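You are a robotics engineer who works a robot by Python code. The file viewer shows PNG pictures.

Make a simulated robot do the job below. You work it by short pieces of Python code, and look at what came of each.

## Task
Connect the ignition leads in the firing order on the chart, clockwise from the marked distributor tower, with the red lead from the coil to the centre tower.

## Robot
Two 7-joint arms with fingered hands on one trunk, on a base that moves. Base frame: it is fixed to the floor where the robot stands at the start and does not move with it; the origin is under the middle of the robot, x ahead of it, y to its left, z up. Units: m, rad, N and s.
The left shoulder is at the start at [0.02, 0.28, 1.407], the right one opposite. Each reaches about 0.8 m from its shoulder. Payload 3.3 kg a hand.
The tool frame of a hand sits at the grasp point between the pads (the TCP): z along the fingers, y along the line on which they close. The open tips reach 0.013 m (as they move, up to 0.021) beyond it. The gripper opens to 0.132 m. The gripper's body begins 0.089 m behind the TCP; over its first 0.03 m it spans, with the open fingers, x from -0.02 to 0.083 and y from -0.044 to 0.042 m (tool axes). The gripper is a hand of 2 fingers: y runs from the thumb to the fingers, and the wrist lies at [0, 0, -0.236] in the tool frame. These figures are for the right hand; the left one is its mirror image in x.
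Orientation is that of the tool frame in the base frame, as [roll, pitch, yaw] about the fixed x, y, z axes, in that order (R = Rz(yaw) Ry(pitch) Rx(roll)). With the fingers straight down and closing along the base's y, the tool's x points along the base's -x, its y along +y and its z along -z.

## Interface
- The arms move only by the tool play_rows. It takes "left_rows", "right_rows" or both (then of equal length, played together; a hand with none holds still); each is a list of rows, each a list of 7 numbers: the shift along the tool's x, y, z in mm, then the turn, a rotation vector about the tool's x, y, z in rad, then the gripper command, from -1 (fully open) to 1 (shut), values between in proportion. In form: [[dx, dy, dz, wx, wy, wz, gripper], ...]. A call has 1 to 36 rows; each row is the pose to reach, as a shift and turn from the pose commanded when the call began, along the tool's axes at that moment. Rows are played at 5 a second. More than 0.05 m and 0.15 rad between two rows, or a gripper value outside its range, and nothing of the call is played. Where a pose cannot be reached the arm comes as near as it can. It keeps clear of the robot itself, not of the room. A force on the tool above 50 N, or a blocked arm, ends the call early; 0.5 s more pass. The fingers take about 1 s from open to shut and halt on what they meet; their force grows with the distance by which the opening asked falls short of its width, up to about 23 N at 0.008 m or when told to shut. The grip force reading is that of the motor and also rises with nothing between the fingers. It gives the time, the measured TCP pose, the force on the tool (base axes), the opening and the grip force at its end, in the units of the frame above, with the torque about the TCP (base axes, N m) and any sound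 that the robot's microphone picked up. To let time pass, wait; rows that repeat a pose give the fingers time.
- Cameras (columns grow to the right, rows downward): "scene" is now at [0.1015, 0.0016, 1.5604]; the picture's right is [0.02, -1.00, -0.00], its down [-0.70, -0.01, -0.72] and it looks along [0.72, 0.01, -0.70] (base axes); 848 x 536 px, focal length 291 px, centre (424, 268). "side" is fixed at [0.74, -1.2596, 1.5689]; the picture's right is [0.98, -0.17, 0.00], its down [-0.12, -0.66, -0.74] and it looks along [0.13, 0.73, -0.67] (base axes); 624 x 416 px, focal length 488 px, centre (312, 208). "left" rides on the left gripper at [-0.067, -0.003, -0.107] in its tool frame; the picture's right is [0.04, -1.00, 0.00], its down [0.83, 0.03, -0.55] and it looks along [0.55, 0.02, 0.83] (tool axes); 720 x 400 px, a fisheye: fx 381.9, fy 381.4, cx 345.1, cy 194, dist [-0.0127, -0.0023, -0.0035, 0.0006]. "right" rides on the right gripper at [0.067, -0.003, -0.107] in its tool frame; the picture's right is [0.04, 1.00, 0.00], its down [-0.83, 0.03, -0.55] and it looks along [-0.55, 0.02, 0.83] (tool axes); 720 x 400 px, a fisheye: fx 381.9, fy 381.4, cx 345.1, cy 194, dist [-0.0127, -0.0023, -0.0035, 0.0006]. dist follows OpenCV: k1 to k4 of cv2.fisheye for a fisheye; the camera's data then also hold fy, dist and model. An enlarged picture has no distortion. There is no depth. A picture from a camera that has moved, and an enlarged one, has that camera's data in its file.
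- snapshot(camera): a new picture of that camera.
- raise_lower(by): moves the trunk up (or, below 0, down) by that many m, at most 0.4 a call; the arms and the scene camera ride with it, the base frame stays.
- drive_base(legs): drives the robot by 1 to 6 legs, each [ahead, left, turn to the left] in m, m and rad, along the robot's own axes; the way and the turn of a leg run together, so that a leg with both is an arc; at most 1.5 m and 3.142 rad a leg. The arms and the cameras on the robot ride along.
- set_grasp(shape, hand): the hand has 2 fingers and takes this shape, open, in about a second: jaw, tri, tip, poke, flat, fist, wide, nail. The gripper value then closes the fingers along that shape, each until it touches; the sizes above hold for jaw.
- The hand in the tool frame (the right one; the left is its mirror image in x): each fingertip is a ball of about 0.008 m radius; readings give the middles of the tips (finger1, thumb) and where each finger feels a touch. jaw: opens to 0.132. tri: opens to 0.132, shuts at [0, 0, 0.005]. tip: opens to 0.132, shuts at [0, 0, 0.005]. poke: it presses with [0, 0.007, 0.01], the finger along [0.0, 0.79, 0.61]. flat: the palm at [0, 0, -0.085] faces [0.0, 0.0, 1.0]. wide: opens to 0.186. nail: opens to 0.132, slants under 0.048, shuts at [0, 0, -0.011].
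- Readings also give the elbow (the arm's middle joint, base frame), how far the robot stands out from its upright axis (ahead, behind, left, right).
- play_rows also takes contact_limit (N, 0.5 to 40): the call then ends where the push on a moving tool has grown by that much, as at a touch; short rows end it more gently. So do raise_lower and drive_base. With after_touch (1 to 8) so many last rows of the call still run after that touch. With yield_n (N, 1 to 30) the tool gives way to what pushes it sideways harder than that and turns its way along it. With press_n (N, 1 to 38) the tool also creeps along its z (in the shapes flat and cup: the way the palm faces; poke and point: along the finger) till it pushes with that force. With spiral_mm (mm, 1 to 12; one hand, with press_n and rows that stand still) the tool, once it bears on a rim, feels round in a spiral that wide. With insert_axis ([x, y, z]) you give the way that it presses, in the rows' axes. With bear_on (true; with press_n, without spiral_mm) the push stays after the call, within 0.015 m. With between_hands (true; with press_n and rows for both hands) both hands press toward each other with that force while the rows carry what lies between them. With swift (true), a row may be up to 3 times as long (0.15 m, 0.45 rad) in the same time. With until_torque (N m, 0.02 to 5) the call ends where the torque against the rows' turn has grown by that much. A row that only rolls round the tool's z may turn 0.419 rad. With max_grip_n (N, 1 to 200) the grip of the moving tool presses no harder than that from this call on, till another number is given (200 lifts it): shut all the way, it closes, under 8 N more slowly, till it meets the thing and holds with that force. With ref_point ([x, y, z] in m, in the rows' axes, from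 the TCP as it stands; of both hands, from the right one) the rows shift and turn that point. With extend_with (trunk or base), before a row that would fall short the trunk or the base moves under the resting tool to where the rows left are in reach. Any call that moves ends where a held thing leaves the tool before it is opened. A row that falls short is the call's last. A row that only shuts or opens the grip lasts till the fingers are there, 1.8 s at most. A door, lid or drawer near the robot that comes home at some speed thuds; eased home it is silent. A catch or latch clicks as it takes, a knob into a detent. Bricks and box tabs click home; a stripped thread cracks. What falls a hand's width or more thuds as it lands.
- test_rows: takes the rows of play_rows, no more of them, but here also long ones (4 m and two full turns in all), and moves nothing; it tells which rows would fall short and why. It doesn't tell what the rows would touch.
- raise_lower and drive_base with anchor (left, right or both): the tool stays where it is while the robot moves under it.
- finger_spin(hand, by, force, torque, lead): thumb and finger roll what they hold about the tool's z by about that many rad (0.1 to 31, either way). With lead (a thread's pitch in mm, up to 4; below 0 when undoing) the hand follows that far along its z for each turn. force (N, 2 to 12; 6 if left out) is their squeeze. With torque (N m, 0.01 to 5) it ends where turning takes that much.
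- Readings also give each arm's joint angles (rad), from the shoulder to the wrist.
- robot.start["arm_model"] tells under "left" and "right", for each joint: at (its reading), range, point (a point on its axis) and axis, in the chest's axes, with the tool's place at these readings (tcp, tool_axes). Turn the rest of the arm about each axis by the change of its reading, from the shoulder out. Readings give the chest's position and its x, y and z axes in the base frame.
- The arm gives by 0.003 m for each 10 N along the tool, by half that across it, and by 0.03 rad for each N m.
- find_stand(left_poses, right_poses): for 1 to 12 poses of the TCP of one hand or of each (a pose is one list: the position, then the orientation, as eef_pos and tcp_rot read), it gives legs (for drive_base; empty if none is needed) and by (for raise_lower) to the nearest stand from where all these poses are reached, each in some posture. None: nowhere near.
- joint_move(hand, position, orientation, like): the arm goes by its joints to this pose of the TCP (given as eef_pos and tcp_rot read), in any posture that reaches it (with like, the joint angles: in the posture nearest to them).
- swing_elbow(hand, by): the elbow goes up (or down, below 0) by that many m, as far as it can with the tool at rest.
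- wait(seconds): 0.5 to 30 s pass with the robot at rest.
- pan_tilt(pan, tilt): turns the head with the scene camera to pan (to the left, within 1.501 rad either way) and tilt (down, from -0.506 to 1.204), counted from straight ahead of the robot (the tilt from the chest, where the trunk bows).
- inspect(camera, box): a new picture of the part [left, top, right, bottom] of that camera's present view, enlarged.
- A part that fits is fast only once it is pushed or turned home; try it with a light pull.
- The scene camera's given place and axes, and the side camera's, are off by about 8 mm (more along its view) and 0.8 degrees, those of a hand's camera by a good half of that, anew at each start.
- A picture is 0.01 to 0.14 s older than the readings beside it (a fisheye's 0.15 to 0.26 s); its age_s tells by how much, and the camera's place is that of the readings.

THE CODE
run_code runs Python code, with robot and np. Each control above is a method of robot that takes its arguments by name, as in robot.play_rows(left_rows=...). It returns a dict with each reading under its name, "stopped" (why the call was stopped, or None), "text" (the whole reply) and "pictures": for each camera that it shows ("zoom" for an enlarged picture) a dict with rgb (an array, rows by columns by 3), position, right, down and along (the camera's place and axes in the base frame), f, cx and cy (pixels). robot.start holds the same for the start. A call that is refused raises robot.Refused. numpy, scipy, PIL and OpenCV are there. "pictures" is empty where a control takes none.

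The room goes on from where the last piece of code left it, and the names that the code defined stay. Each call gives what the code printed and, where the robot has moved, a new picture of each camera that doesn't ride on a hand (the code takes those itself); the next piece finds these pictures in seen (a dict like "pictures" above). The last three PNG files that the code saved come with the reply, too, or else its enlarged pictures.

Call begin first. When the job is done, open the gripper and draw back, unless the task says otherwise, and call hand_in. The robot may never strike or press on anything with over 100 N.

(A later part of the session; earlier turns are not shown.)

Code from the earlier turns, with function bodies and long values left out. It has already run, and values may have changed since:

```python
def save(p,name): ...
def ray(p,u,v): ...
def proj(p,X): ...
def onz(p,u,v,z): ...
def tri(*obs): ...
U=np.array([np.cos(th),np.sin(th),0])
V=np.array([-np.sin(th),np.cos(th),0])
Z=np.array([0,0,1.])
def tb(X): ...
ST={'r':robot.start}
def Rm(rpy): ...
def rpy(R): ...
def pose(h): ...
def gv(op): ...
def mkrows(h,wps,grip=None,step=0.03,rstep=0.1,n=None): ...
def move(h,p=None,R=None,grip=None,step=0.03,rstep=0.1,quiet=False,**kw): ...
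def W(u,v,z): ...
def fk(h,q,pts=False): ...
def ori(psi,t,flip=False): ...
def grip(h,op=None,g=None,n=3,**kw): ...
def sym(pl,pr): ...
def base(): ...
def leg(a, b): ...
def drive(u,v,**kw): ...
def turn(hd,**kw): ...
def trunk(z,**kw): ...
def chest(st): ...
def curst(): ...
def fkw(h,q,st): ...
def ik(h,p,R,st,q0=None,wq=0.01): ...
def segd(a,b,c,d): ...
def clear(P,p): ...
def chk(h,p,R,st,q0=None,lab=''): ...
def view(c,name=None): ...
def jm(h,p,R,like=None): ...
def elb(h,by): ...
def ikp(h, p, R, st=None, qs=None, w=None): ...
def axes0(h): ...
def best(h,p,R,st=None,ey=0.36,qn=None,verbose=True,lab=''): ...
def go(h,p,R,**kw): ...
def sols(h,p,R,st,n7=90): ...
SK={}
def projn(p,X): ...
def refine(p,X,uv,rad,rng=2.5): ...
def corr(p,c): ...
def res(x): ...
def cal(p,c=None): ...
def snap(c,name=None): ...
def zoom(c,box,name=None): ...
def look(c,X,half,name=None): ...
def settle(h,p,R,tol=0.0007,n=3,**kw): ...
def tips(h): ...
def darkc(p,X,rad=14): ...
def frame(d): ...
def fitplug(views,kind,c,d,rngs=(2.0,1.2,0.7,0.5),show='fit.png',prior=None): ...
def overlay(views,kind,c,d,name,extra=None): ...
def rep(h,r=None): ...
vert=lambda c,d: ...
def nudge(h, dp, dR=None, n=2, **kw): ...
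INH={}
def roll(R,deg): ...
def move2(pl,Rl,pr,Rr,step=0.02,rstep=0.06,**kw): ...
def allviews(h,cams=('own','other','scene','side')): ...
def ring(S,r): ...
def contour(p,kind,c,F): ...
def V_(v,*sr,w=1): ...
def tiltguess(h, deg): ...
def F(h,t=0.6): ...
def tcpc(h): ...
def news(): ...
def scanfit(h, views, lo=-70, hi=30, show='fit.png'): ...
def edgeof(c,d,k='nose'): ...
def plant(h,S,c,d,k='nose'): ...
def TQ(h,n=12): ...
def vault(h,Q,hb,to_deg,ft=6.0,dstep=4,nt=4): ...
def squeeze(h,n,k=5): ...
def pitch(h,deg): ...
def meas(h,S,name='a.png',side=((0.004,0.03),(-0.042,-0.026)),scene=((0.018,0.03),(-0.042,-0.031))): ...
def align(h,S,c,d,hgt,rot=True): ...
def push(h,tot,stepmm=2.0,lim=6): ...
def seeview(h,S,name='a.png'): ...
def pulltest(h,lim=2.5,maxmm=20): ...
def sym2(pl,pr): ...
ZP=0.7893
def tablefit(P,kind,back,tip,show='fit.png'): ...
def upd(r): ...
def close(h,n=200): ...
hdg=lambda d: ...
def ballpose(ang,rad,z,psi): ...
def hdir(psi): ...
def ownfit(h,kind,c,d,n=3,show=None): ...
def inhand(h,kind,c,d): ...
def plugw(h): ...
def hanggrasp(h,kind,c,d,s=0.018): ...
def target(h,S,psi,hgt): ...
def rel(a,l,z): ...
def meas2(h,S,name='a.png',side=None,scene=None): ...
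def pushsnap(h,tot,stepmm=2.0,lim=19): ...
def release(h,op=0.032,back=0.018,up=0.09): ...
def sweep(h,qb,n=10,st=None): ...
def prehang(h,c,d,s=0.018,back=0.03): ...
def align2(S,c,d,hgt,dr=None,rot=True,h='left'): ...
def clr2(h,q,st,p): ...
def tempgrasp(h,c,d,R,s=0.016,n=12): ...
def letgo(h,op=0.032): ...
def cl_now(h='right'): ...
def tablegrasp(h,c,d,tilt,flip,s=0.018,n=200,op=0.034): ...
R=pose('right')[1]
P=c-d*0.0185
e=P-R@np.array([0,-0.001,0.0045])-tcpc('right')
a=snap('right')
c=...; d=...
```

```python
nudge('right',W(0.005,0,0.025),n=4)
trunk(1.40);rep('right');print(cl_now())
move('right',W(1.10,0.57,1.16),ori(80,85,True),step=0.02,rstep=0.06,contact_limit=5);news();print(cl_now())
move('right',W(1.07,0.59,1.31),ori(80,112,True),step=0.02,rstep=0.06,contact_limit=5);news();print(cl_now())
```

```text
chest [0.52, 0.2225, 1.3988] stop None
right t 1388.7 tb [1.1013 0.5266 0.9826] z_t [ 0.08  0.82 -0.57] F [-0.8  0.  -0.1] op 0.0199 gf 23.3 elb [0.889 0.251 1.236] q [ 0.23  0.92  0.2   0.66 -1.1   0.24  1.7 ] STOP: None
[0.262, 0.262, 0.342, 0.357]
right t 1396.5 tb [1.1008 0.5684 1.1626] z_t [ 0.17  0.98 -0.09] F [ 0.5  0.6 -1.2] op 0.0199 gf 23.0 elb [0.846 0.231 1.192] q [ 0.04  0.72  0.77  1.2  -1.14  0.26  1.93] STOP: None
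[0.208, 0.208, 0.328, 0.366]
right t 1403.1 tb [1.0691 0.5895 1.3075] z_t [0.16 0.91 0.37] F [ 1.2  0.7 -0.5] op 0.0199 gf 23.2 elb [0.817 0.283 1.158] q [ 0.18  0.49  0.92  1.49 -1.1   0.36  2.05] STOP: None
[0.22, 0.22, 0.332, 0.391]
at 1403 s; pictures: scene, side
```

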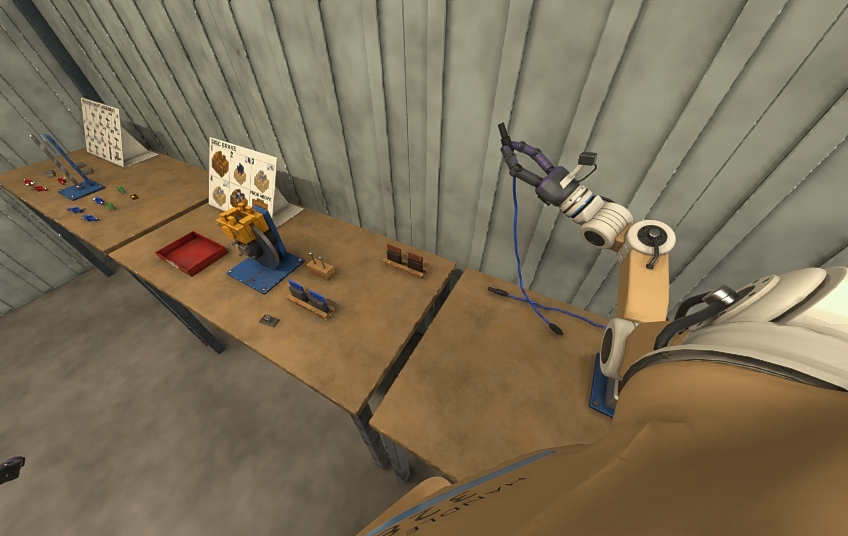

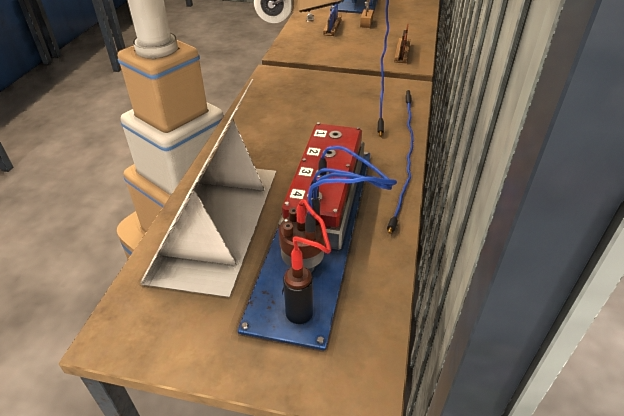

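```python
move('right',W(0.95,0.56,1.355),ori(75,120,True),step=0.02,rstep=0.06,contact_limit=5);news()
turn(32,anchor='right');drive(0.29,0.46,anchor='right');rep('right');news()
move('right',W(0.80,0.52,1.365),ori(60,122,True),step=0.02,rstep=0.06,contact_limit=5);news()
turn(0,anchor='right');rep('right');news();print(cl_now())
upd(robot.pan_tilt(pan=0.0,tilt=0.85))
```

```text
right t 1409.6 tb [0.9486 0.5601 1.354 ] z_t [0.22 0.84 0.5 ] F [ 0.3  0.1 -0.3] op 0.0199 gf 23.3 elb [0.7   0.302 1.11 ] q [ 0.05  0.06  1.11  2.18 -1.07  0.24  2.25] STOP: None
base [ 0.3889  0.4063 31.8876] stop None
base [ 0.2901  0.4631 31.8876] stop None
right t 1417.6 tb [0.9512 0.556  1.3551] z_t [0.23 0.84 0.5 ] F [-0.1  0.1 -0.5] op 0.0199 gf 23.7 elb [0.673 0.271 1.209] q [ 0.73  0.26  0.38  1.04 -1.12  0.36  1.77] STOP: None
right t 1424.2 tb [0.8003 0.5208 1.3646] z_t [0.43 0.73 0.53] F [-0.3 -0.3 -0.4] op 0.0199 gf 22.6 elb [0.489 0.305 1.118] q [ 0.14 -0.21  0.52  2.15 -0.96  0.02  1.95] STOP: None
base [ 0.2933  0.4624 29.7103] stop None
right t 1425.3 tb [0.8001 0.5207 1.3644] z_t [0.43 0.73 0.53] F [-0.1  0.1 -0.5] op 0.0199 gf 22.9 elb [0.485 0.31  1.12 ] q [ 0.16 -0.21  0.49  2.11 -0.96  0.02  1.92] STOP: None
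   >> cut short: leg 1
   NEWS (1425.3, 'cut short: leg 1')
[0.385, 0.296, 0.296, 0.341]
at 1427 s; pictures: scene, side
```

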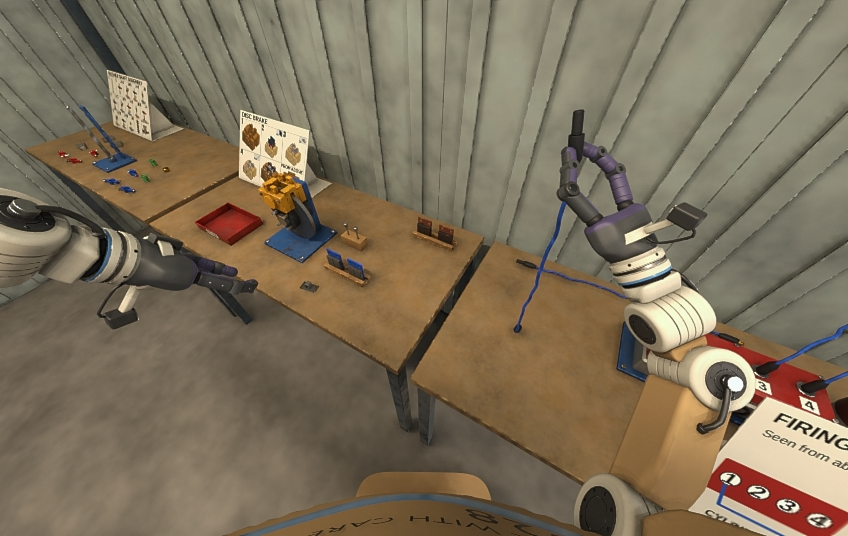

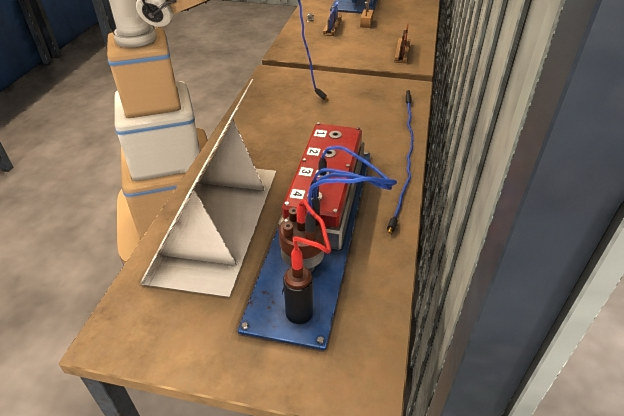

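```python
elb('right',0.05);news()
turn(12,anchor='right');rep('right');news()
if ST['r']['right_joint angles'][1]<0.2: elb('right',0.04)
turn(0,anchor='right');rep('right');rep('left');news();print(cl_now())
```

```text
right t 1428.4 tb [0.8001 0.5208 1.3643] z_t [0.43 0.73 0.53] F [-0.2  0.4  0.3] op 0.0199 gf 22.8 elb [0.583 0.109 1.167] q [ 0.16  0.67 -0.5   2.14  0.32  0.08  2.19] STOP: None
base [ 0.2914  0.4593 11.8341] stop None
right t 1431.7 tb [0.8004 0.5184 1.3637] z_t [0.43 0.73 0.53] F [-1.   0.2 -0.5] op 0.0199 gf 23.6 elb [0.541 0.14  1.165] q [ 0.52  0.37 -0.71  1.79  0.1   0.18  2.23] STOP: None
base [0.2892 0.4641 0.203 ] stop None
right t 1433.8 tb [0.8008 0.5188 1.3649] z_t [0.43 0.73 0.53] F [ 0.6 -0.1 -0.2] op 0.0199 gf 23.5 elb [0.506 0.162 1.182] q [ 0.67  0.14 -0.8   1.52 -0.01  0.31  2.23] STOP: None
left t 1433.8 tb [0.6913 0.7637 1.1851] z_t [ 0.49 -0.29 -0.82] F [-0.2 -0.2 -0.8] op 0.0354 gf 0.1 elb [0.436 1.002 1.354] q [ 1.06  1.17 -0.69  2.3  -1.47 -0.18  0.48] STOP: None
[0.347, 0.314, 0.318, 0.345]
at 1434 s; pictures: scene, side
```

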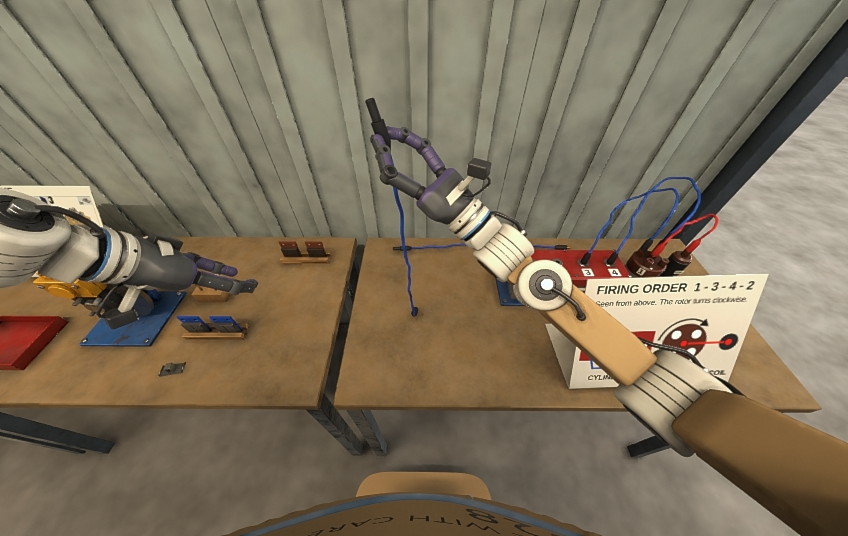

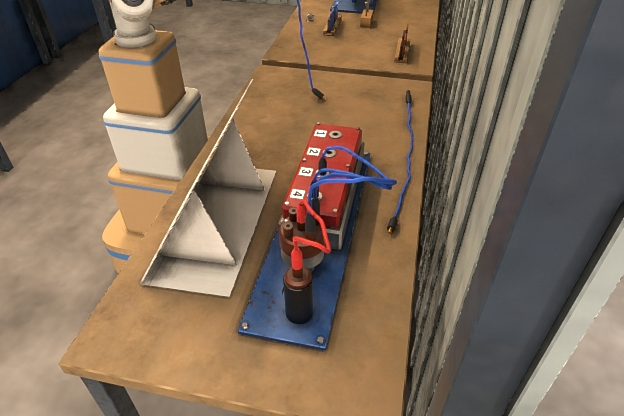

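```python
move('right',W(0.77,0.47,1.385),ori(52,122,True),step=0.008,quiet=True)
move('right',W(0.77,0.47,1.42),None,step=0.002,quiet=True)
move('right',W(0.77,0.47,1.55),None,step=0.008);news()
RL=ori(-40,28,True);PH=W(0.755,0.455,0.96)
best('left',PH,RL)
move('left',PH-hdir(-40)*0.075+Z*0.02,RL,contact_limit=6);news()
upd(robot.wait(seconds=5))
a=snap('left','a.png');b=look('side',PH,35,'b.png');c_=look('scene',PH,50,'c.png')
```

```text
right t 1443.9 tb [0.7687 0.4704 1.5519] z_t [0.52 0.67 0.53] F [ 0.3  0.4 -0.4] op 0.0197 gf 23.2 elb [0.556 0.139 1.238] q [ 0.91  0.21 -0.63  1.96 -0.11 -0.33  2.44] STOP: None
   best left mg 0.47 q [ 1.04  0.07 -1.41  1.18 -0.88 -0.62  0.02] elb [0.56 0.74 1.25] wr [0.67 0.53 1.17] chart [0.718, 0.527, 0.469, 0.355] fkerr 0.0013
left t 1457.8 tb [0.6966 0.5031 0.9808] z_t [ 0.36 -0.3  -0.88] F [-0.2  0.   0.6] op 0.0354 gf 0.0 elb [0.561 0.801 1.26 ] q [ 1.05  0.3  -1.47  1.68 -1.03 -0.74  0.34] STOP: None
at 1463 s; pictures: scene, side, a.png, b.png, c.png
```

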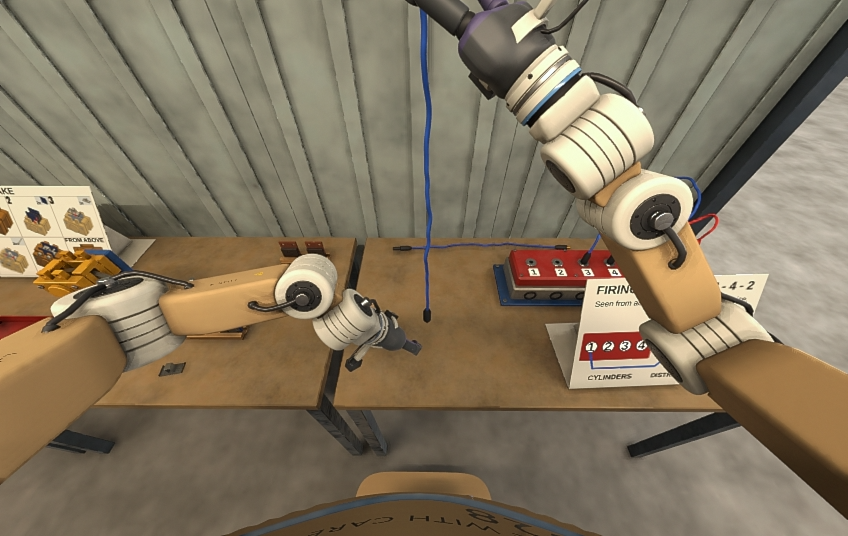

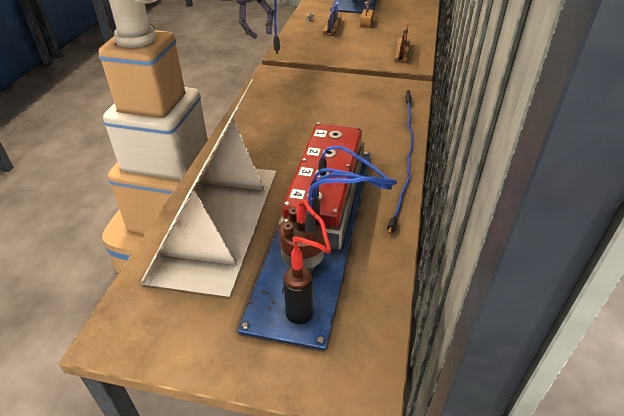

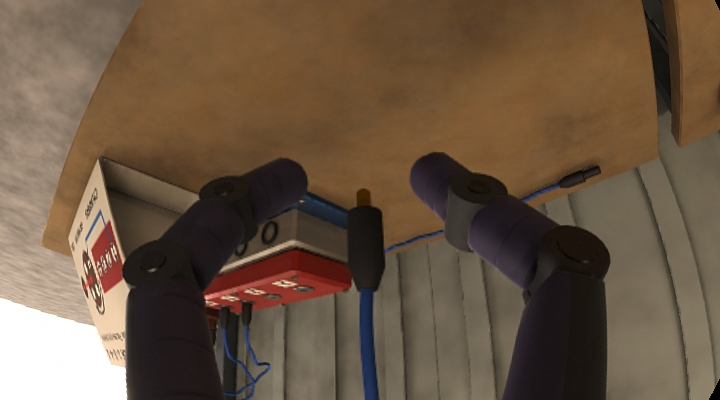

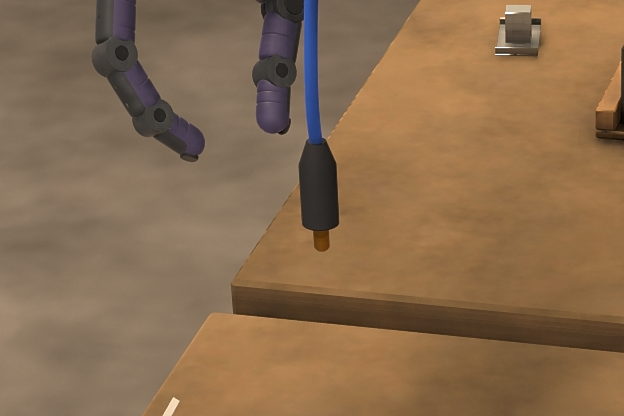

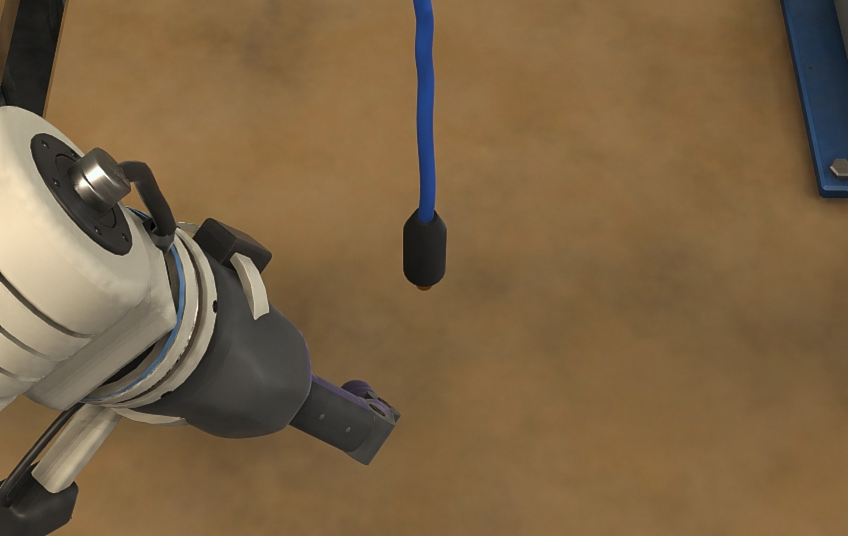

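```python
T,res=tri((a,364,189),(b,322,249),(c_,425,287));print(tb(T),res)
c,d=fitplug([a,b,c_],'pin',T+Z*0.013,-Z,rngs=(4,3,2,1.2,.7,.5),show='a.png')
c,d=ownfit('left','pin',c,d,n=4,show=None)
prehang('left',c,d,0.019)
c,d=hanggrasp('left','pin',c,d,s=0.019)
```

```text
[0.7595 0.4559 0.9371] [0.9, 0.5, 1.3]
fit pin face [0.7596 0.4558 0.9517] dir [-0.002  0.001 -1.   ] med res mm 0.14
  spread mm [0.  0.1 0.1] dir [-0.006 -0.    -1.   ]
  spread mm [0.  0.1 0.1] dir [-0.006  0.005 -1.   ]
offset [ 1.5795 -1.0035  0.9021]
  spread mm [0.1 0.1 0.1] dir [-0.008  0.005 -1.   ]
offset [ 0.3586 -0.5471 -0.6525]
left t 1482.2 tb [0.7554 0.4586 0.9753] z_t [ 0.36 -0.3  -0.88] F [ 0.6  0.1 -0.6] op 0.0197 gf 23.1 elb [0.575 0.745 1.267] q [ 1.11  0.1  -1.47  1.26 -0.92 -0.59  0.13] STOP: None
   >> left_mean force: [-0.03, 0.0, 0.04]
   touch [[-0.0003, 0.0086, 0.0031], [0.0001, -0.011, 0.0031]] tips [[0.0, 0.0135, 0.0026], [0.0002, -0.0165, 0.0032]]
23.1 [[0.0, 0.0077, 0.0032], [-0.0007, -0.0103, 0.0034]]
  spread mm [0. 0. 0.] dir [ 0.032  0.02  -0.999]
in hand left pin [-7.2 -2.2 21.4] [-0.461 -0.036  0.887] b 27.5
at 1483 s; pictures: scene, side, a.png, fit.png
```

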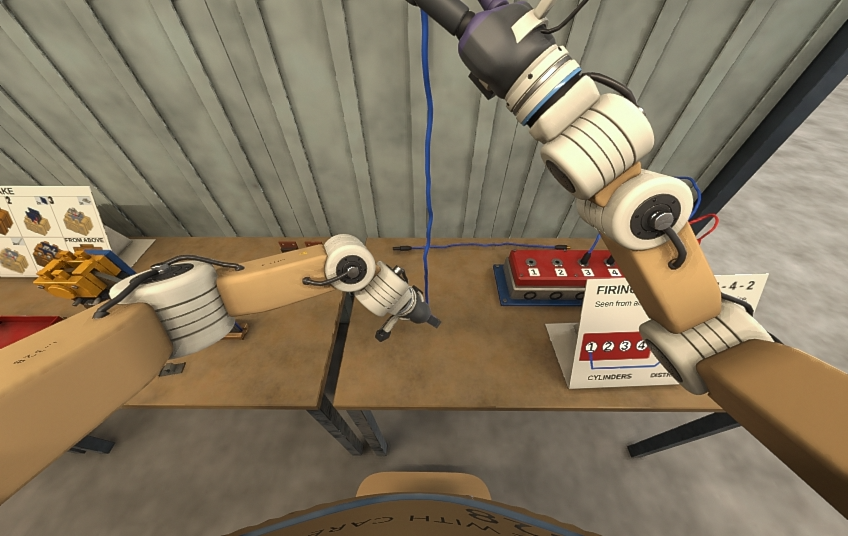

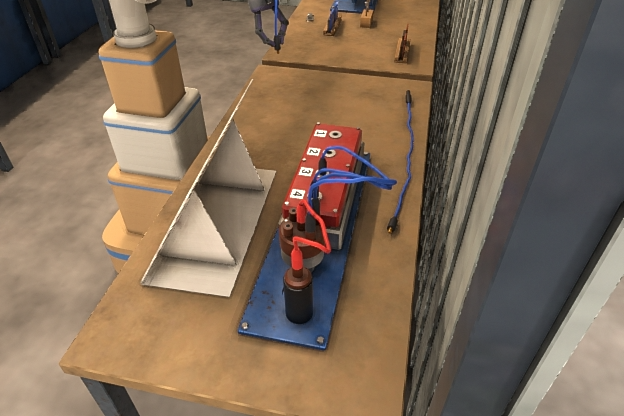

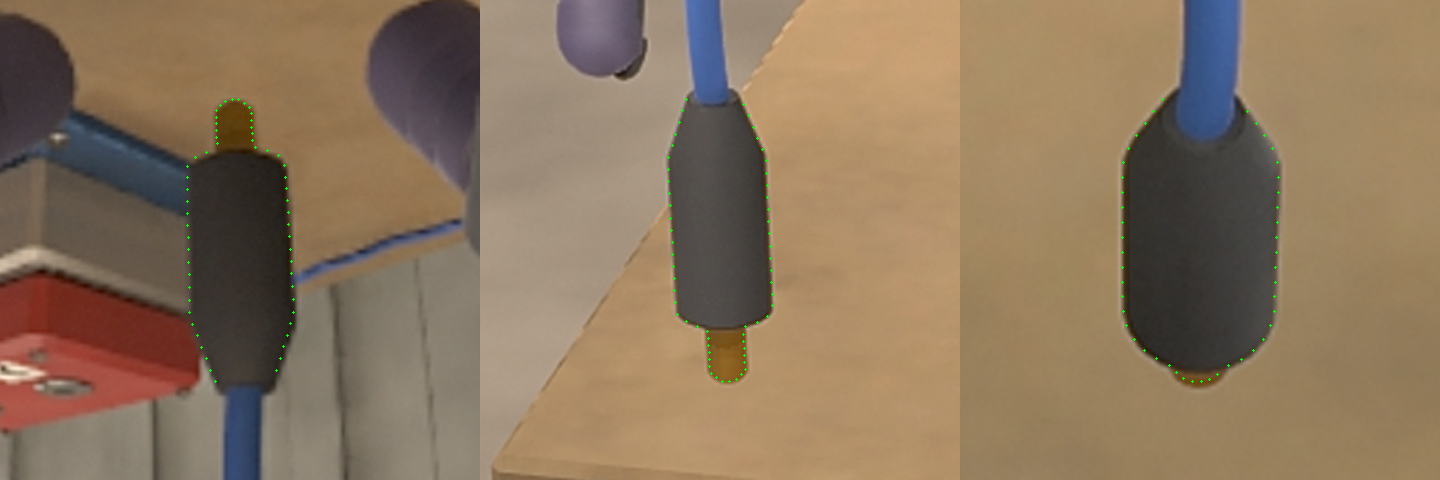

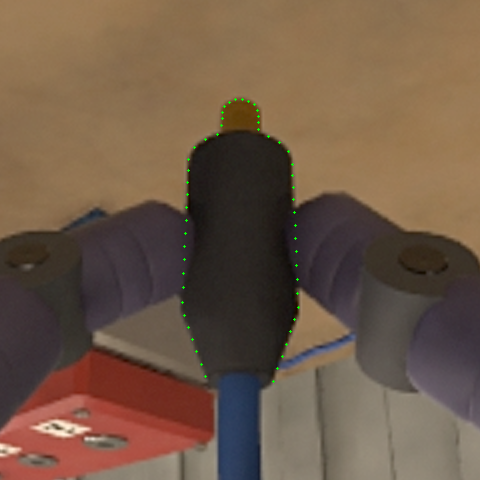

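```python
S=SK['FR']
for psi in (0,8):
  pL,RLc=target('left',S,psi,-0.018);pLh,_=target('left',S,psi,0.13)
  for st in ([0.45,-0.165,-18,1.39],[0.45,-0.165,-24,1.39]):
    print(psi,st);best('left',pL,RLc,st=st,lab='L low');best('left',pLh,RLc,st=st,lab='L high')
    best('right',W(0.995,-0.235,1.515),ori(40,122,True),st=st,lab='R low');best('right',W(0.97,-0.235,1.66),ori(40,122,True),st=st,lab='R high')
move2(rel(0.47,0.0,1.125),ori(-10,28,True),rel(0.485,0.0,1.69),ori(50,122,True));news()
print(F('left'),F('right'))
drive(0.27,0.40);drive(0.27,-0.17);rep('left');rep('right');news()
```

```text
0 [0.45, -0.165, -18, 1.39]
L low   best left mg 0.39 q [ 0.85 -0.02 -0.96  0.98 -0.75 -1.23  0.35] elb [ 0.77 -0.    1.21] wr [ 0.87 -0.23  1.16] chart [0.189, 0.164, 0.133, 0.088] fkerr 0.0009
L high   best left mg 0.27 q [ 1.78 -0.1  -2.03  1.24 -1.19 -0.13  1.68] elb [ 0.81 -0.04  1.44] wr [ 0.87 -0.23  1.31] chart [0.401, 0.344, 0.279, 0.156] fkerr 0.0012
R low   best right mg 0.45 q [ 1.15  0.06 -0.99  1.41  0.15  0.01  2.55] elb [ 0.65 -0.52  1.28] wr [ 0.84 -0.36  1.39] chart [0.371, 0.332, 0.334, 0.362] fkerr 0.0004
R high   best right mg 0.37 q [ 1.38 -0.03 -0.69  1.42 -0.17 -0.22  2.61] elb [ 0.67 -0.5   1.36] wr [ 0.82 -0.36  1.53] chart [0.408, 0.408, 0.472, 0.507] fkerr 0.0003
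0 [0.45, -0.165, -24, 1.39]
L low   best left mg 0.51 q [ 0.8   0.11 -0.89  1.14 -0.94 -1.29  0.55] elb [ 0.79 -0.    1.2 ] wr [ 0.87 -0.23  1.16] chart [0.172, 0.165, 0.133, 0.088] fkerr 0.0008
L high   best left mg 0.17 q [ 1.76  0.07 -1.96  1.41 -1.29 -0.23  1.78] elb [ 0.85 -0.04  1.43] wr [ 0.87 -0.23  1.31] chart [0.394, 0.346, 0.279, 0.156] fkerr 0.0011
R low   best right mg 0.34 q [ 1.24 -0.06 -1.1   1.23  0.21  0.11  2.65] elb [ 0.63 -0.5   1.31] wr [ 0.84 -0.36  1.39] chart [0.391, 0.337, 0.337, 0.362] fkerr 0.0004
R high   best right mg 0.29 q [ 1.48 -0.11 -0.83  1.25 -0.08 -0.09  2.71] elb [ 0.64 -0.5   1.38] wr [ 0.82 -0.36  1.53] chart [0.439, 0.439, 0.476, 0.507] fkerr 0.0004
8 [0.45, -0.165, -18, 1.39]
L low   best left mg 0.33 q [ 0.82 -0.07 -0.9   0.94 -0.55 -1.33  0.25] elb [ 0.76 -0.02  1.2 ] wr [ 0.87 -0.25  1.16] chart [0.187, 0.153, 0.133, 0.088] fkerr 0.0008
L high   best left mg 0.17 q [ 0.83 -0.11 -0.79  1.36  0.24 -1.84 -0.62] elb [ 0.76 -0.02  1.21] wr [ 0.87 -0.25  1.31] chart [0.192, 0.192, 0.24, 0.156] fkerr 0.0007
R low   best right mg 0.45 q [ 1.15  0.06 -0.99  1.41  0.15  0.01  2.55] elb [ 0.65 -0.52  1.28] wr [ 0.84 -0.36  1.39] chart [0.371, 0.332, 0.334, 0.362] fkerr 0.0004
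R high   best right mg 0.37 q [ 1.38 -0.03 -0.69  1.42 -0.17 -0.22  2.61] elb [ 0.67 -0.5   1.36] wr [ 0.82 -0.36  1.53] chart [0.408, 0.408, 0.472, 0.507] fkerr 0.0003
8 [0.45, -0.165, -24, 1.39]
L low   best left mg 0.45 q [ 0.77  0.05 -0.82  1.1  -0.78 -1.4   0.48] elb [ 0.78 -0.01  1.19] wr [ 0.87 -0.25  1.16] chart [0.168, 0.157, 0.133, 0.088] fkerr 0.0008
L high   best left mg 0.16 q [ 1.78 -0.02 -2.03  1.32 -1.3  -0.15  1.91] elb [ 0.83 -0.06  1.44] wr [ 0.87 -0.25  1.31] chart [0.398, 0.344, 0.279, 0.156] fkerr 0.0011
R low   best right mg 0.34 q [ 1.24 -0.06 -1.1   1.23  0.21  0.11  2.65] elb [ 0.63 -0.5   1.31] wr [ 0.84 -0.36  1.39] chart [0.391, 0.337, 0.337, 0.362] fkerr 0.0004
R high   best right mg 0.29 q [ 1.48 -0.11 -0.83  1.25 -0.08 -0.09  2.71] elb [ 0.64 -0.5   1.38] wr [ 0.82 -0.36  1.53] chart [0.439, 0.439, 0.476, 0.507] fkerr 0.0004
left t 1486.1 tb [0.76   0.4665 1.1269] z_t [ 0.46 -0.08 -0.88] F [-0.4  0.9 -0.7] op 0.0195 gf 22.7 elb [0.598 0.688 1.397] q [ 1.57 -0.09 -1.53  1.38 -1.48 -0.48  1.27] STOP: None
right t 1486.1 tb [0.7736 0.4661 1.692 ] z_t [0.55 0.65 0.53] F [-0.  -0.7 -0.5] op 0.0197 gf 23.3 elb [0.6   0.159 1.353] q [ 1.35  0.14 -0.53  1.79 -0.34 -0.54  2.71] STOP: None
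[ 0.45  0.4  -0.78] [ 0.04 -0.01 -0.18]
base [0.2705 0.4006 0.203 ] stop None
base [ 0.2637 -0.1786 -0.771 ] stop None
left t 1492.6 tb [ 0.7345 -0.1778  1.1261] z_t [ 0.46 -0.08 -0.88] F [-0.9  0.7 -0.8] op 0.0195 gf 23.2 elb [0.574 0.045 1.397] q [ 1.57 -0.09 -1.53  1.38 -1.47 -0.48  1.27] STOP: None
right t 1492.6 tb [ 0.7466 -0.179   1.6918] z_t [0.56 0.64 0.53] F [-0.   0.1 -0.1] op 0.0197 gf 23.2 elb [ 0.571 -0.487  1.355] q [ 1.35  0.14 -0.53  1.79 -0.34 -0.54  2.71] STOP: None
at 1493 s; pictures: scene, side
```

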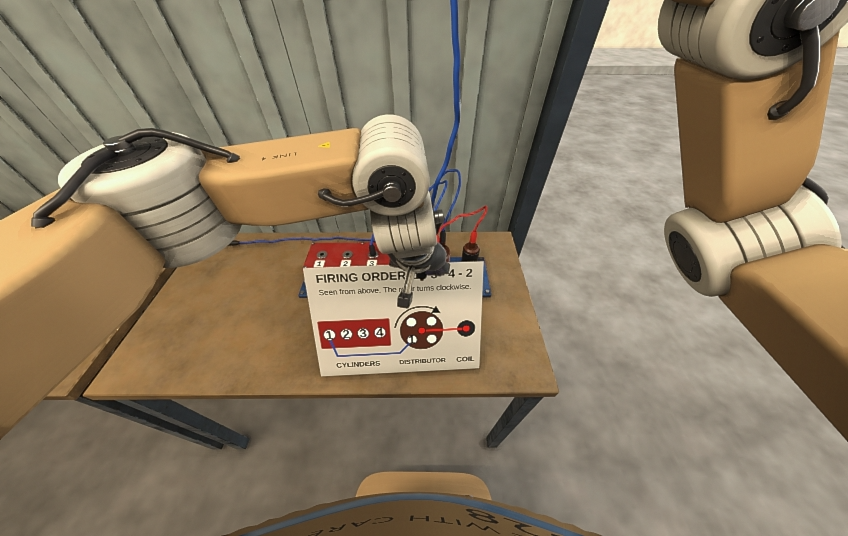

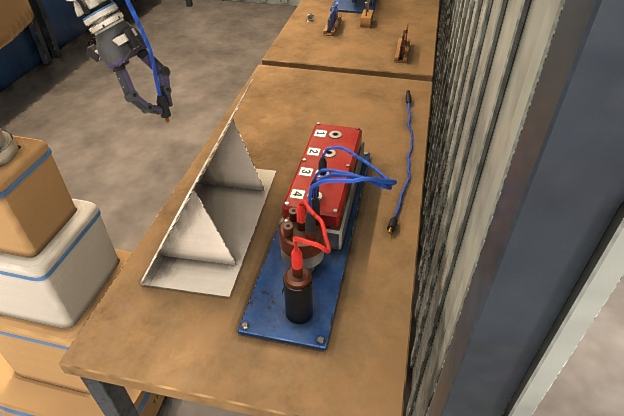

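```python
turn(-21);drive(0.452,-0.168)
upd(robot.pan_tilt(pan=0.15,tilt=0.9))
rep('left');rep('right');news()
pl,Rl=target('left',S,4,0.11);pl=pl+W(-0.012,0,0)
pr=pl+W(0.035,0.005,0.570);Rr=ori(38,122,True)
move2(pl,Rl,pr,Rr,step=0.015,rstep=0.05);news()
print(F('left'),F('right'),'cam',tb(snap('left')['position']))
a=zoom('side',[200,60,400,260],'a.png')
```

```text
base [  0.2678  -0.1765 -20.8245] stop None
base [  0.4518  -0.1667 -20.4235] stop None
left t 1497.3 tb [ 0.8875 -0.33    1.1254] z_t [ 0.41 -0.23 -0.88] F [-0.2 -0.4  0.6] op 0.0195 gf 22.9 elb [ 0.814 -0.067  1.396] q [ 1.57 -0.09 -1.53  1.38 -1.47 -0.48  1.27] STOP: None
right t 1497.3 tb [ 0.9005 -0.3336  1.6926] z_t [0.74 0.42 0.53] F [ 0.6 -0.5 -0.8] op 0.0197 gf 22.8 elb [ 0.629 -0.557  1.354] q [ 1.35  0.14 -0.53  1.79 -0.34 -0.54  2.71] STOP: None
left t 1500.1 tb [ 0.9657 -0.2378  1.0779] z_t [ 0.46 -0.   -0.89] F [-0.5 -0.  -0.8] op 0.0195 gf 22.8 elb [ 0.825 -0.048  1.417] q [ 1.66 -0.04 -1.95  1.29 -1.29 -0.29  1.78] STOP: None
right t 1500.1 tb [ 0.9989 -0.234   1.6479] z_t [0.67 0.52 0.53] F [ 0.1 -0.6 -0.2] op 0.0197 gf 23.6 elb [ 0.655 -0.473  1.36 ] q [ 1.36 -0.17 -0.66  1.22 -0.14 -0.1   2.47] STOP: None
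[-0.17  0.36 -0.64] [-0.08 -0.24 -0.49] cam [ 0.8609 -0.2429  1.1371]
at 1501 s; pictures: scene, side, a.png
```

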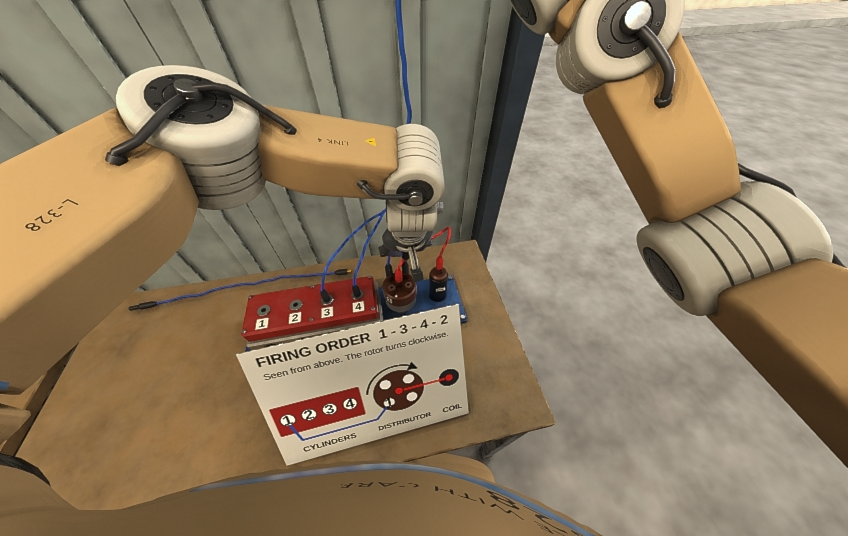

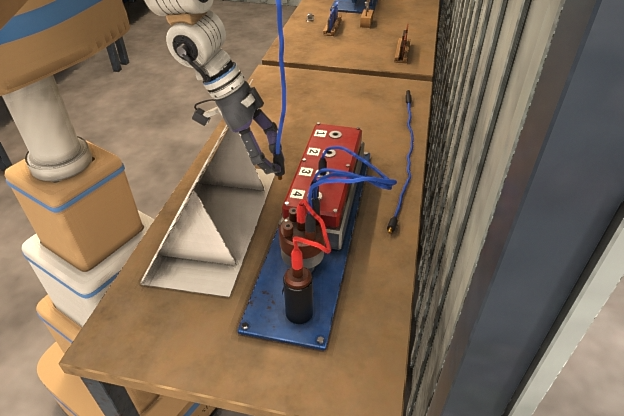

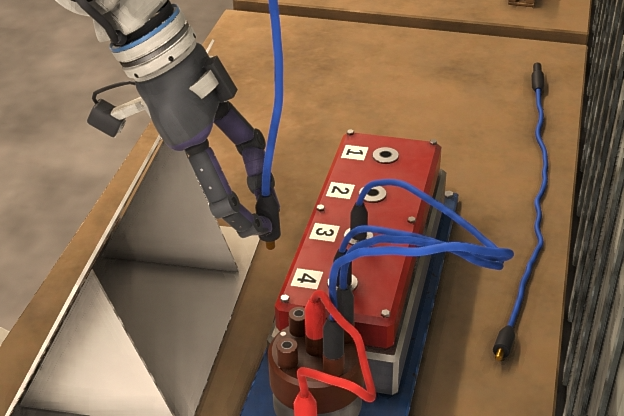

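```python
elb('right',0.03)
pl,Rl=target('left',S,4,0.03)
pr=pl+W(0.03,0.005,0.568)
move2(pl,Rl,pr,Rr,step=0.012,rstep=0.05,contact_limit=3);news()
print(F('left',1.0),F('right'),'cam',tb(snap('left')['position']))
c,d=meas2('left',S,side=((-0.012,0.014),(-0.042,-0.026)))
b=look('side',S+Z*0.05-U*0.07,50,'b.png')
```

```text
right t 1502.2 tb [ 0.9987 -0.2343  1.6477] z_t [0.67 0.52 0.53] F [-0.2 -0.4 -0.2] op 0.0197 gf 23.1 elb [ 0.652 -0.499  1.387] q [ 1.46 -0.06 -0.93  1.22  0.04 -0.09  2.71] STOP: None
left t 1506.0 tb [ 0.9763 -0.2415  0.998 ] z_t [ 0.46 -0.   -0.89] F [ 0.1  0.  -1.9] op 0.0195 gf 22.9 elb [ 0.814 -0.066  1.362] q [ 1.47 -0.1  -2.05  1.04 -1.11 -0.34  1.64] STOP: None
right t 1506.0 tb [ 1.009  -0.2347  1.5645] z_t [0.67 0.52 0.53] F [-0.   0.3 -0.2] op 0.0197 gf 22.9 elb [ 0.647 -0.497  1.326] q [ 1.25 -0.07 -0.94  1.25  0.1   0.02  2.55] STOP: None
[-0.11  0.18 -0.52] [ 0.02 -0.    0.07] cam [ 0.8714 -0.2482  1.0602]
fit pin face [ 0.9808 -0.241   0.9768] dir [-0.019 -0.011 -1.   ] med res mm 0.04
in hand left pin [-7.1 -1.9 21.6] [-0.478 -0.027  0.878] b 28.6
tilt 1.3 tip-socket [-0.3681 -2.3987 32.136 ]
at 1508 s; pictures: scene, side, a.png, b.png
```

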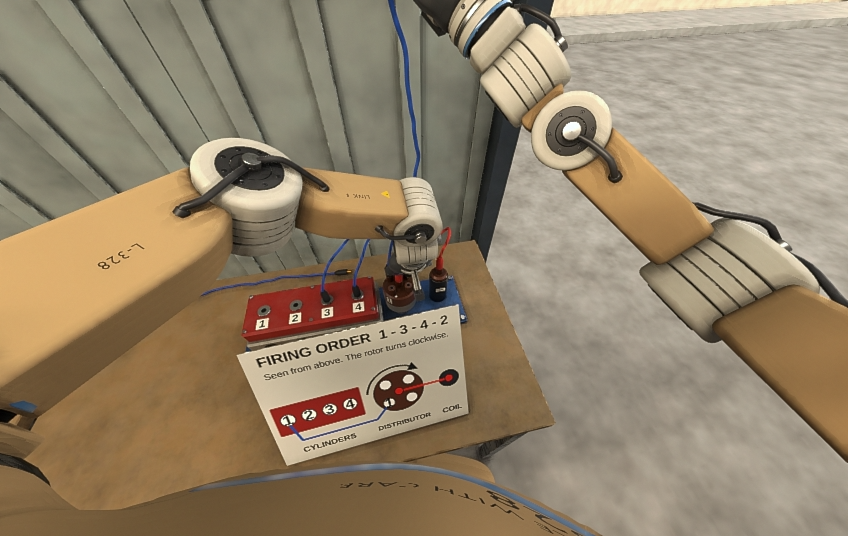

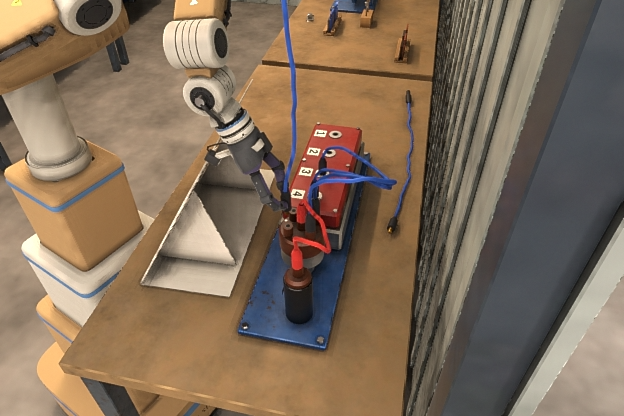

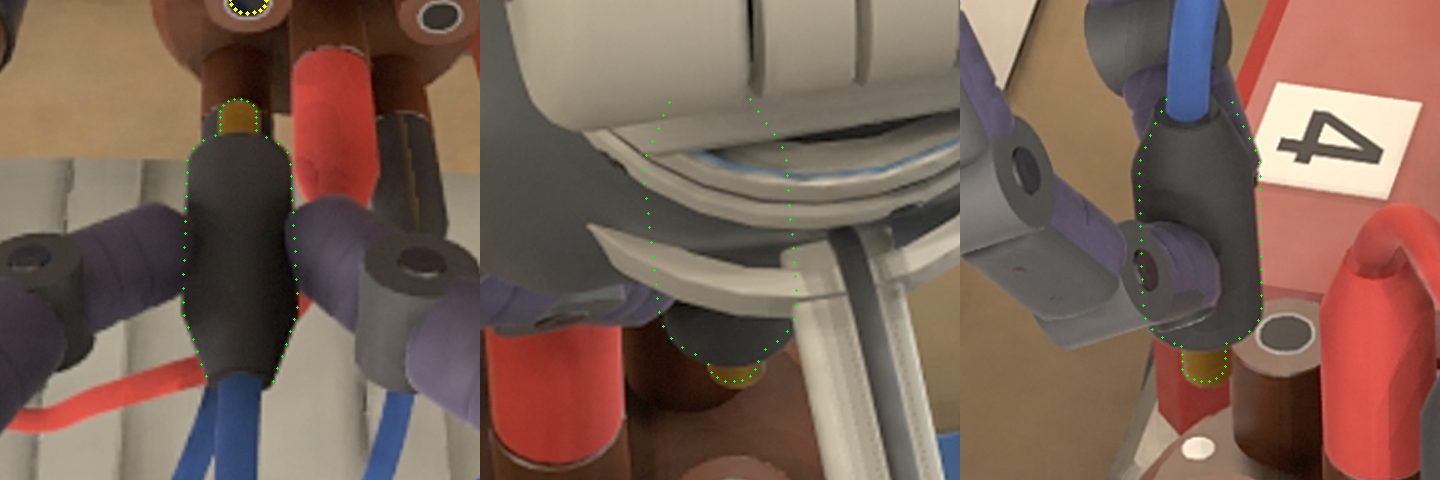

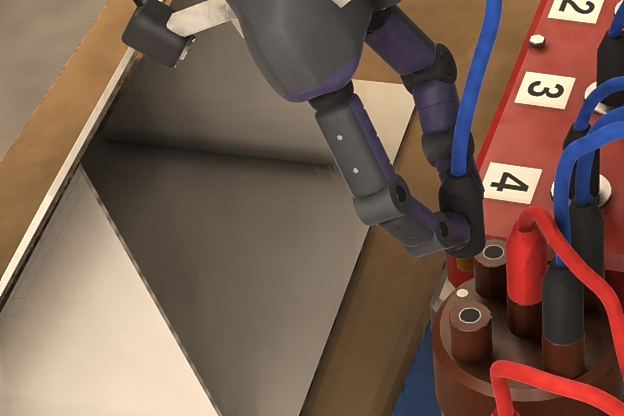

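```python
def onv(p,x,y,v):
    o,dd=ray(p,x,y);t=(v-o@V)/(dd@V);return o+dd*t
print('cam rear',tb(onv(b,122,38,-0.26)),'cam bottom',tb(onv(b,172,68,-0.26)))
for px in ((135,55),(75,160),(10,285)): print('chart edge',tb(onz(b,*px,1.03)))
print('gusset apex',tb(onv(b,82,168,-0.25)))
```

```text
cam rear [ 0.8451 -0.26    1.0792] cam bottom [ 0.8652 -0.26    1.0672]
chart edge [ 0.8228 -0.2099  1.03  ]
chart edge [ 0.826  -0.2839  1.03  ]
chart edge [ 0.8319 -0.3606  1.03  ]
gusset apex [ 0.8084 -0.25    0.9944]
at 1508 s; pictures: none, as the robot has not moved
```

```python
print(align2(S,c,d,0.005,dr=W(0,0,-0.006)))
c,d=meas2('left',S,side=((-0.012,0.014),(-0.042,-0.026)))
print(tb(tcpc('right')-tcpc('left')))
```

```text
stop None
[ 0.34  0.31 -0.55]
fit pin face [ 0.982  -0.2385  0.9496] dir [ 0.054  0.001 -0.999] med res mm 0.08
in hand left pin [-6.8 -2.1 21.2] [-0.429 -0.028  0.903] b 25.4
tilt 3.1 tip-socket [1.9229 0.2524 4.8782]
[0.0296 0.0057 0.5587]
at 1510 s; pictures: scene, side, a.png
```

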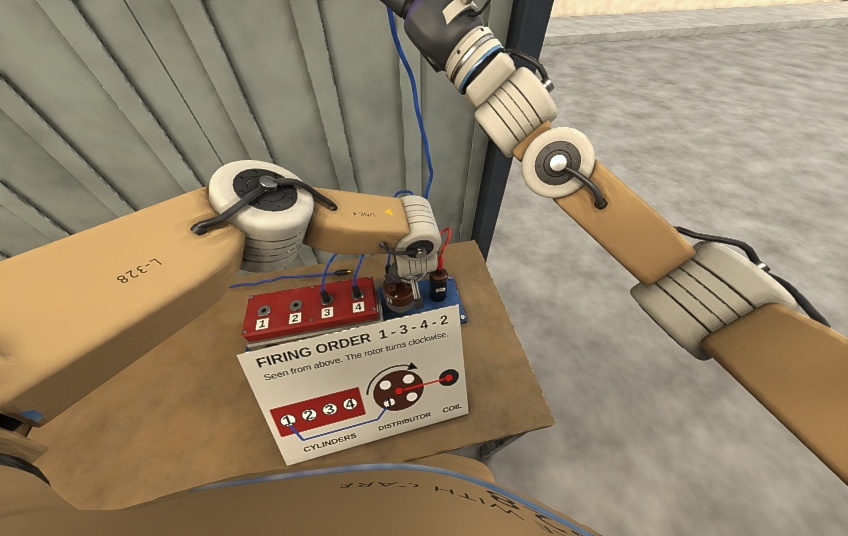

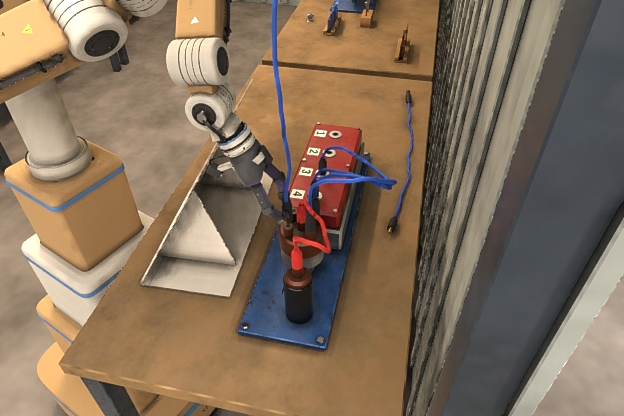

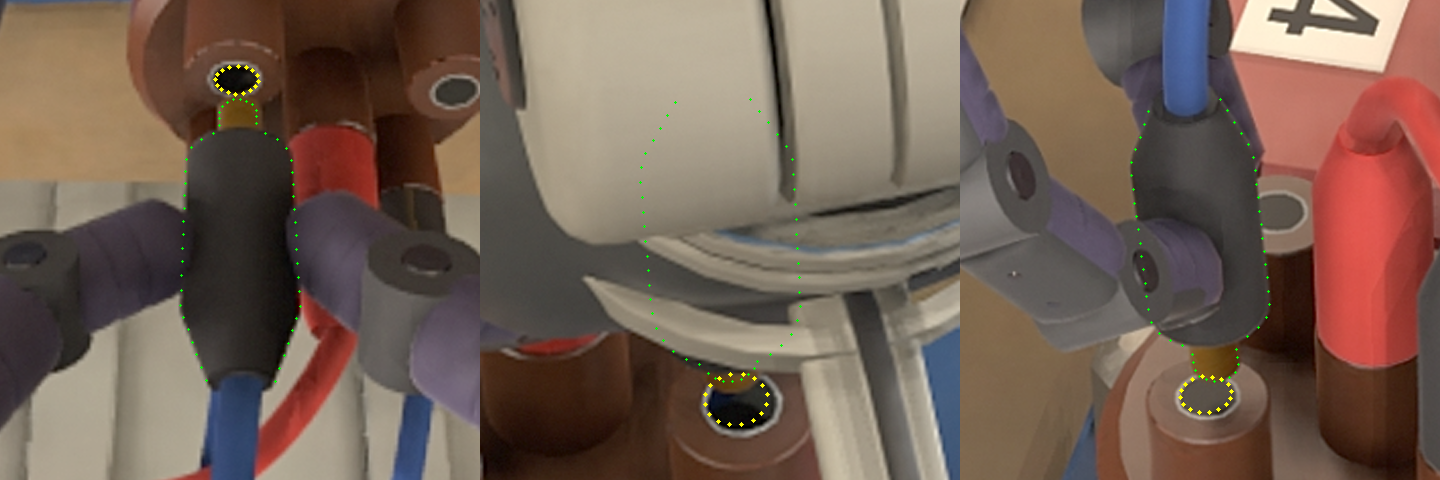

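```python
print(align2(S+U*0.0004,c,d,0.004,dr=W(0,0,0.0)))
c,d=meas2('left',S,side=((-0.012,0.014),(-0.042,-0.026)),name='b.png')
e=S-(c+d*0.014);e[2]=0
if np.linalg.norm(e)>0.001: nudge('left',e*0.8,n=2)
sn=pushsnap('left',12,2.0,6)
nudge('right',-Z*0.010,n=2)
f=F('left');print(f)
if f[2]<5.5: sn=pushsnap('left',18,2.0,18)
print(sn)
VV=seeview('left',S)
```

```text
stop None
[ 0.11 -0.19 -0.73]
fit pin face [ 0.9805 -0.2384  0.9477] dir [-0.011 -0.001 -1.   ] med res mm 0.08
in hand left pin [-6.8 -2.3 22.4] [-0.443 -0.025  0.896] b 26.3
tilt 0.7 tip-socket [-0.5245  0.3145  2.9724]
cmd 2.0 moved [ 1.2 -0.9 -2.2] F [ 0.36  0.05 -0.6 ] gf 23.1 None
cmd 4.0 moved [ 1.7 -0.4 -5.1] F [ 0.03 -0.26 -0.73] gf 22.6 None
cmd 6.0 moved [ 0.2 -0.7 -7. ] F [ 0.04 -0.84  0.28] gf 23.1 None
cmd 8.0 moved [ 0.7 -0.2 -9.4] F [ 0.26 -0.92  2.23] gf 23.0 None
cmd 10.0 moved [ 1.8 -1.9 -9.5] F [-0.41  0.39  4.5 ] gf 22.9 None
cmd 12.0 moved [  0.4  -0.2 -11.3] F [ 0.23 -0.36  2.72] gf 22.8 None
[ 0.05 -0.72  1.51]
cmd 2.0 moved [-0.7 -0.1 -0.6] F [ 0.09 -0.11  4.66] gf 23.1 None
cmd 4.0 moved [ 0.5  0.9 -1.9] F [-0.07 -0.29  7.87] gf 22.9 None
cmd 6.0 moved [ 0.2  0.2 -3.4] F [-0.94 -0.16 10.2 ] gf 23.2 None
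cmd 8.0 moved [ 0.6  0.1 -6.8] F [-0.55 -0.28  9.13] gf 22.7 None
cmd 10.0 moved [ 0.   0.5 -6.7] F [-0.71  0.44  9.35] gf 23.3 None
   NEWS (1527.2, 'heard: snap')
True
at 1528 s; pictures: scene, side, b.png, a.png
```

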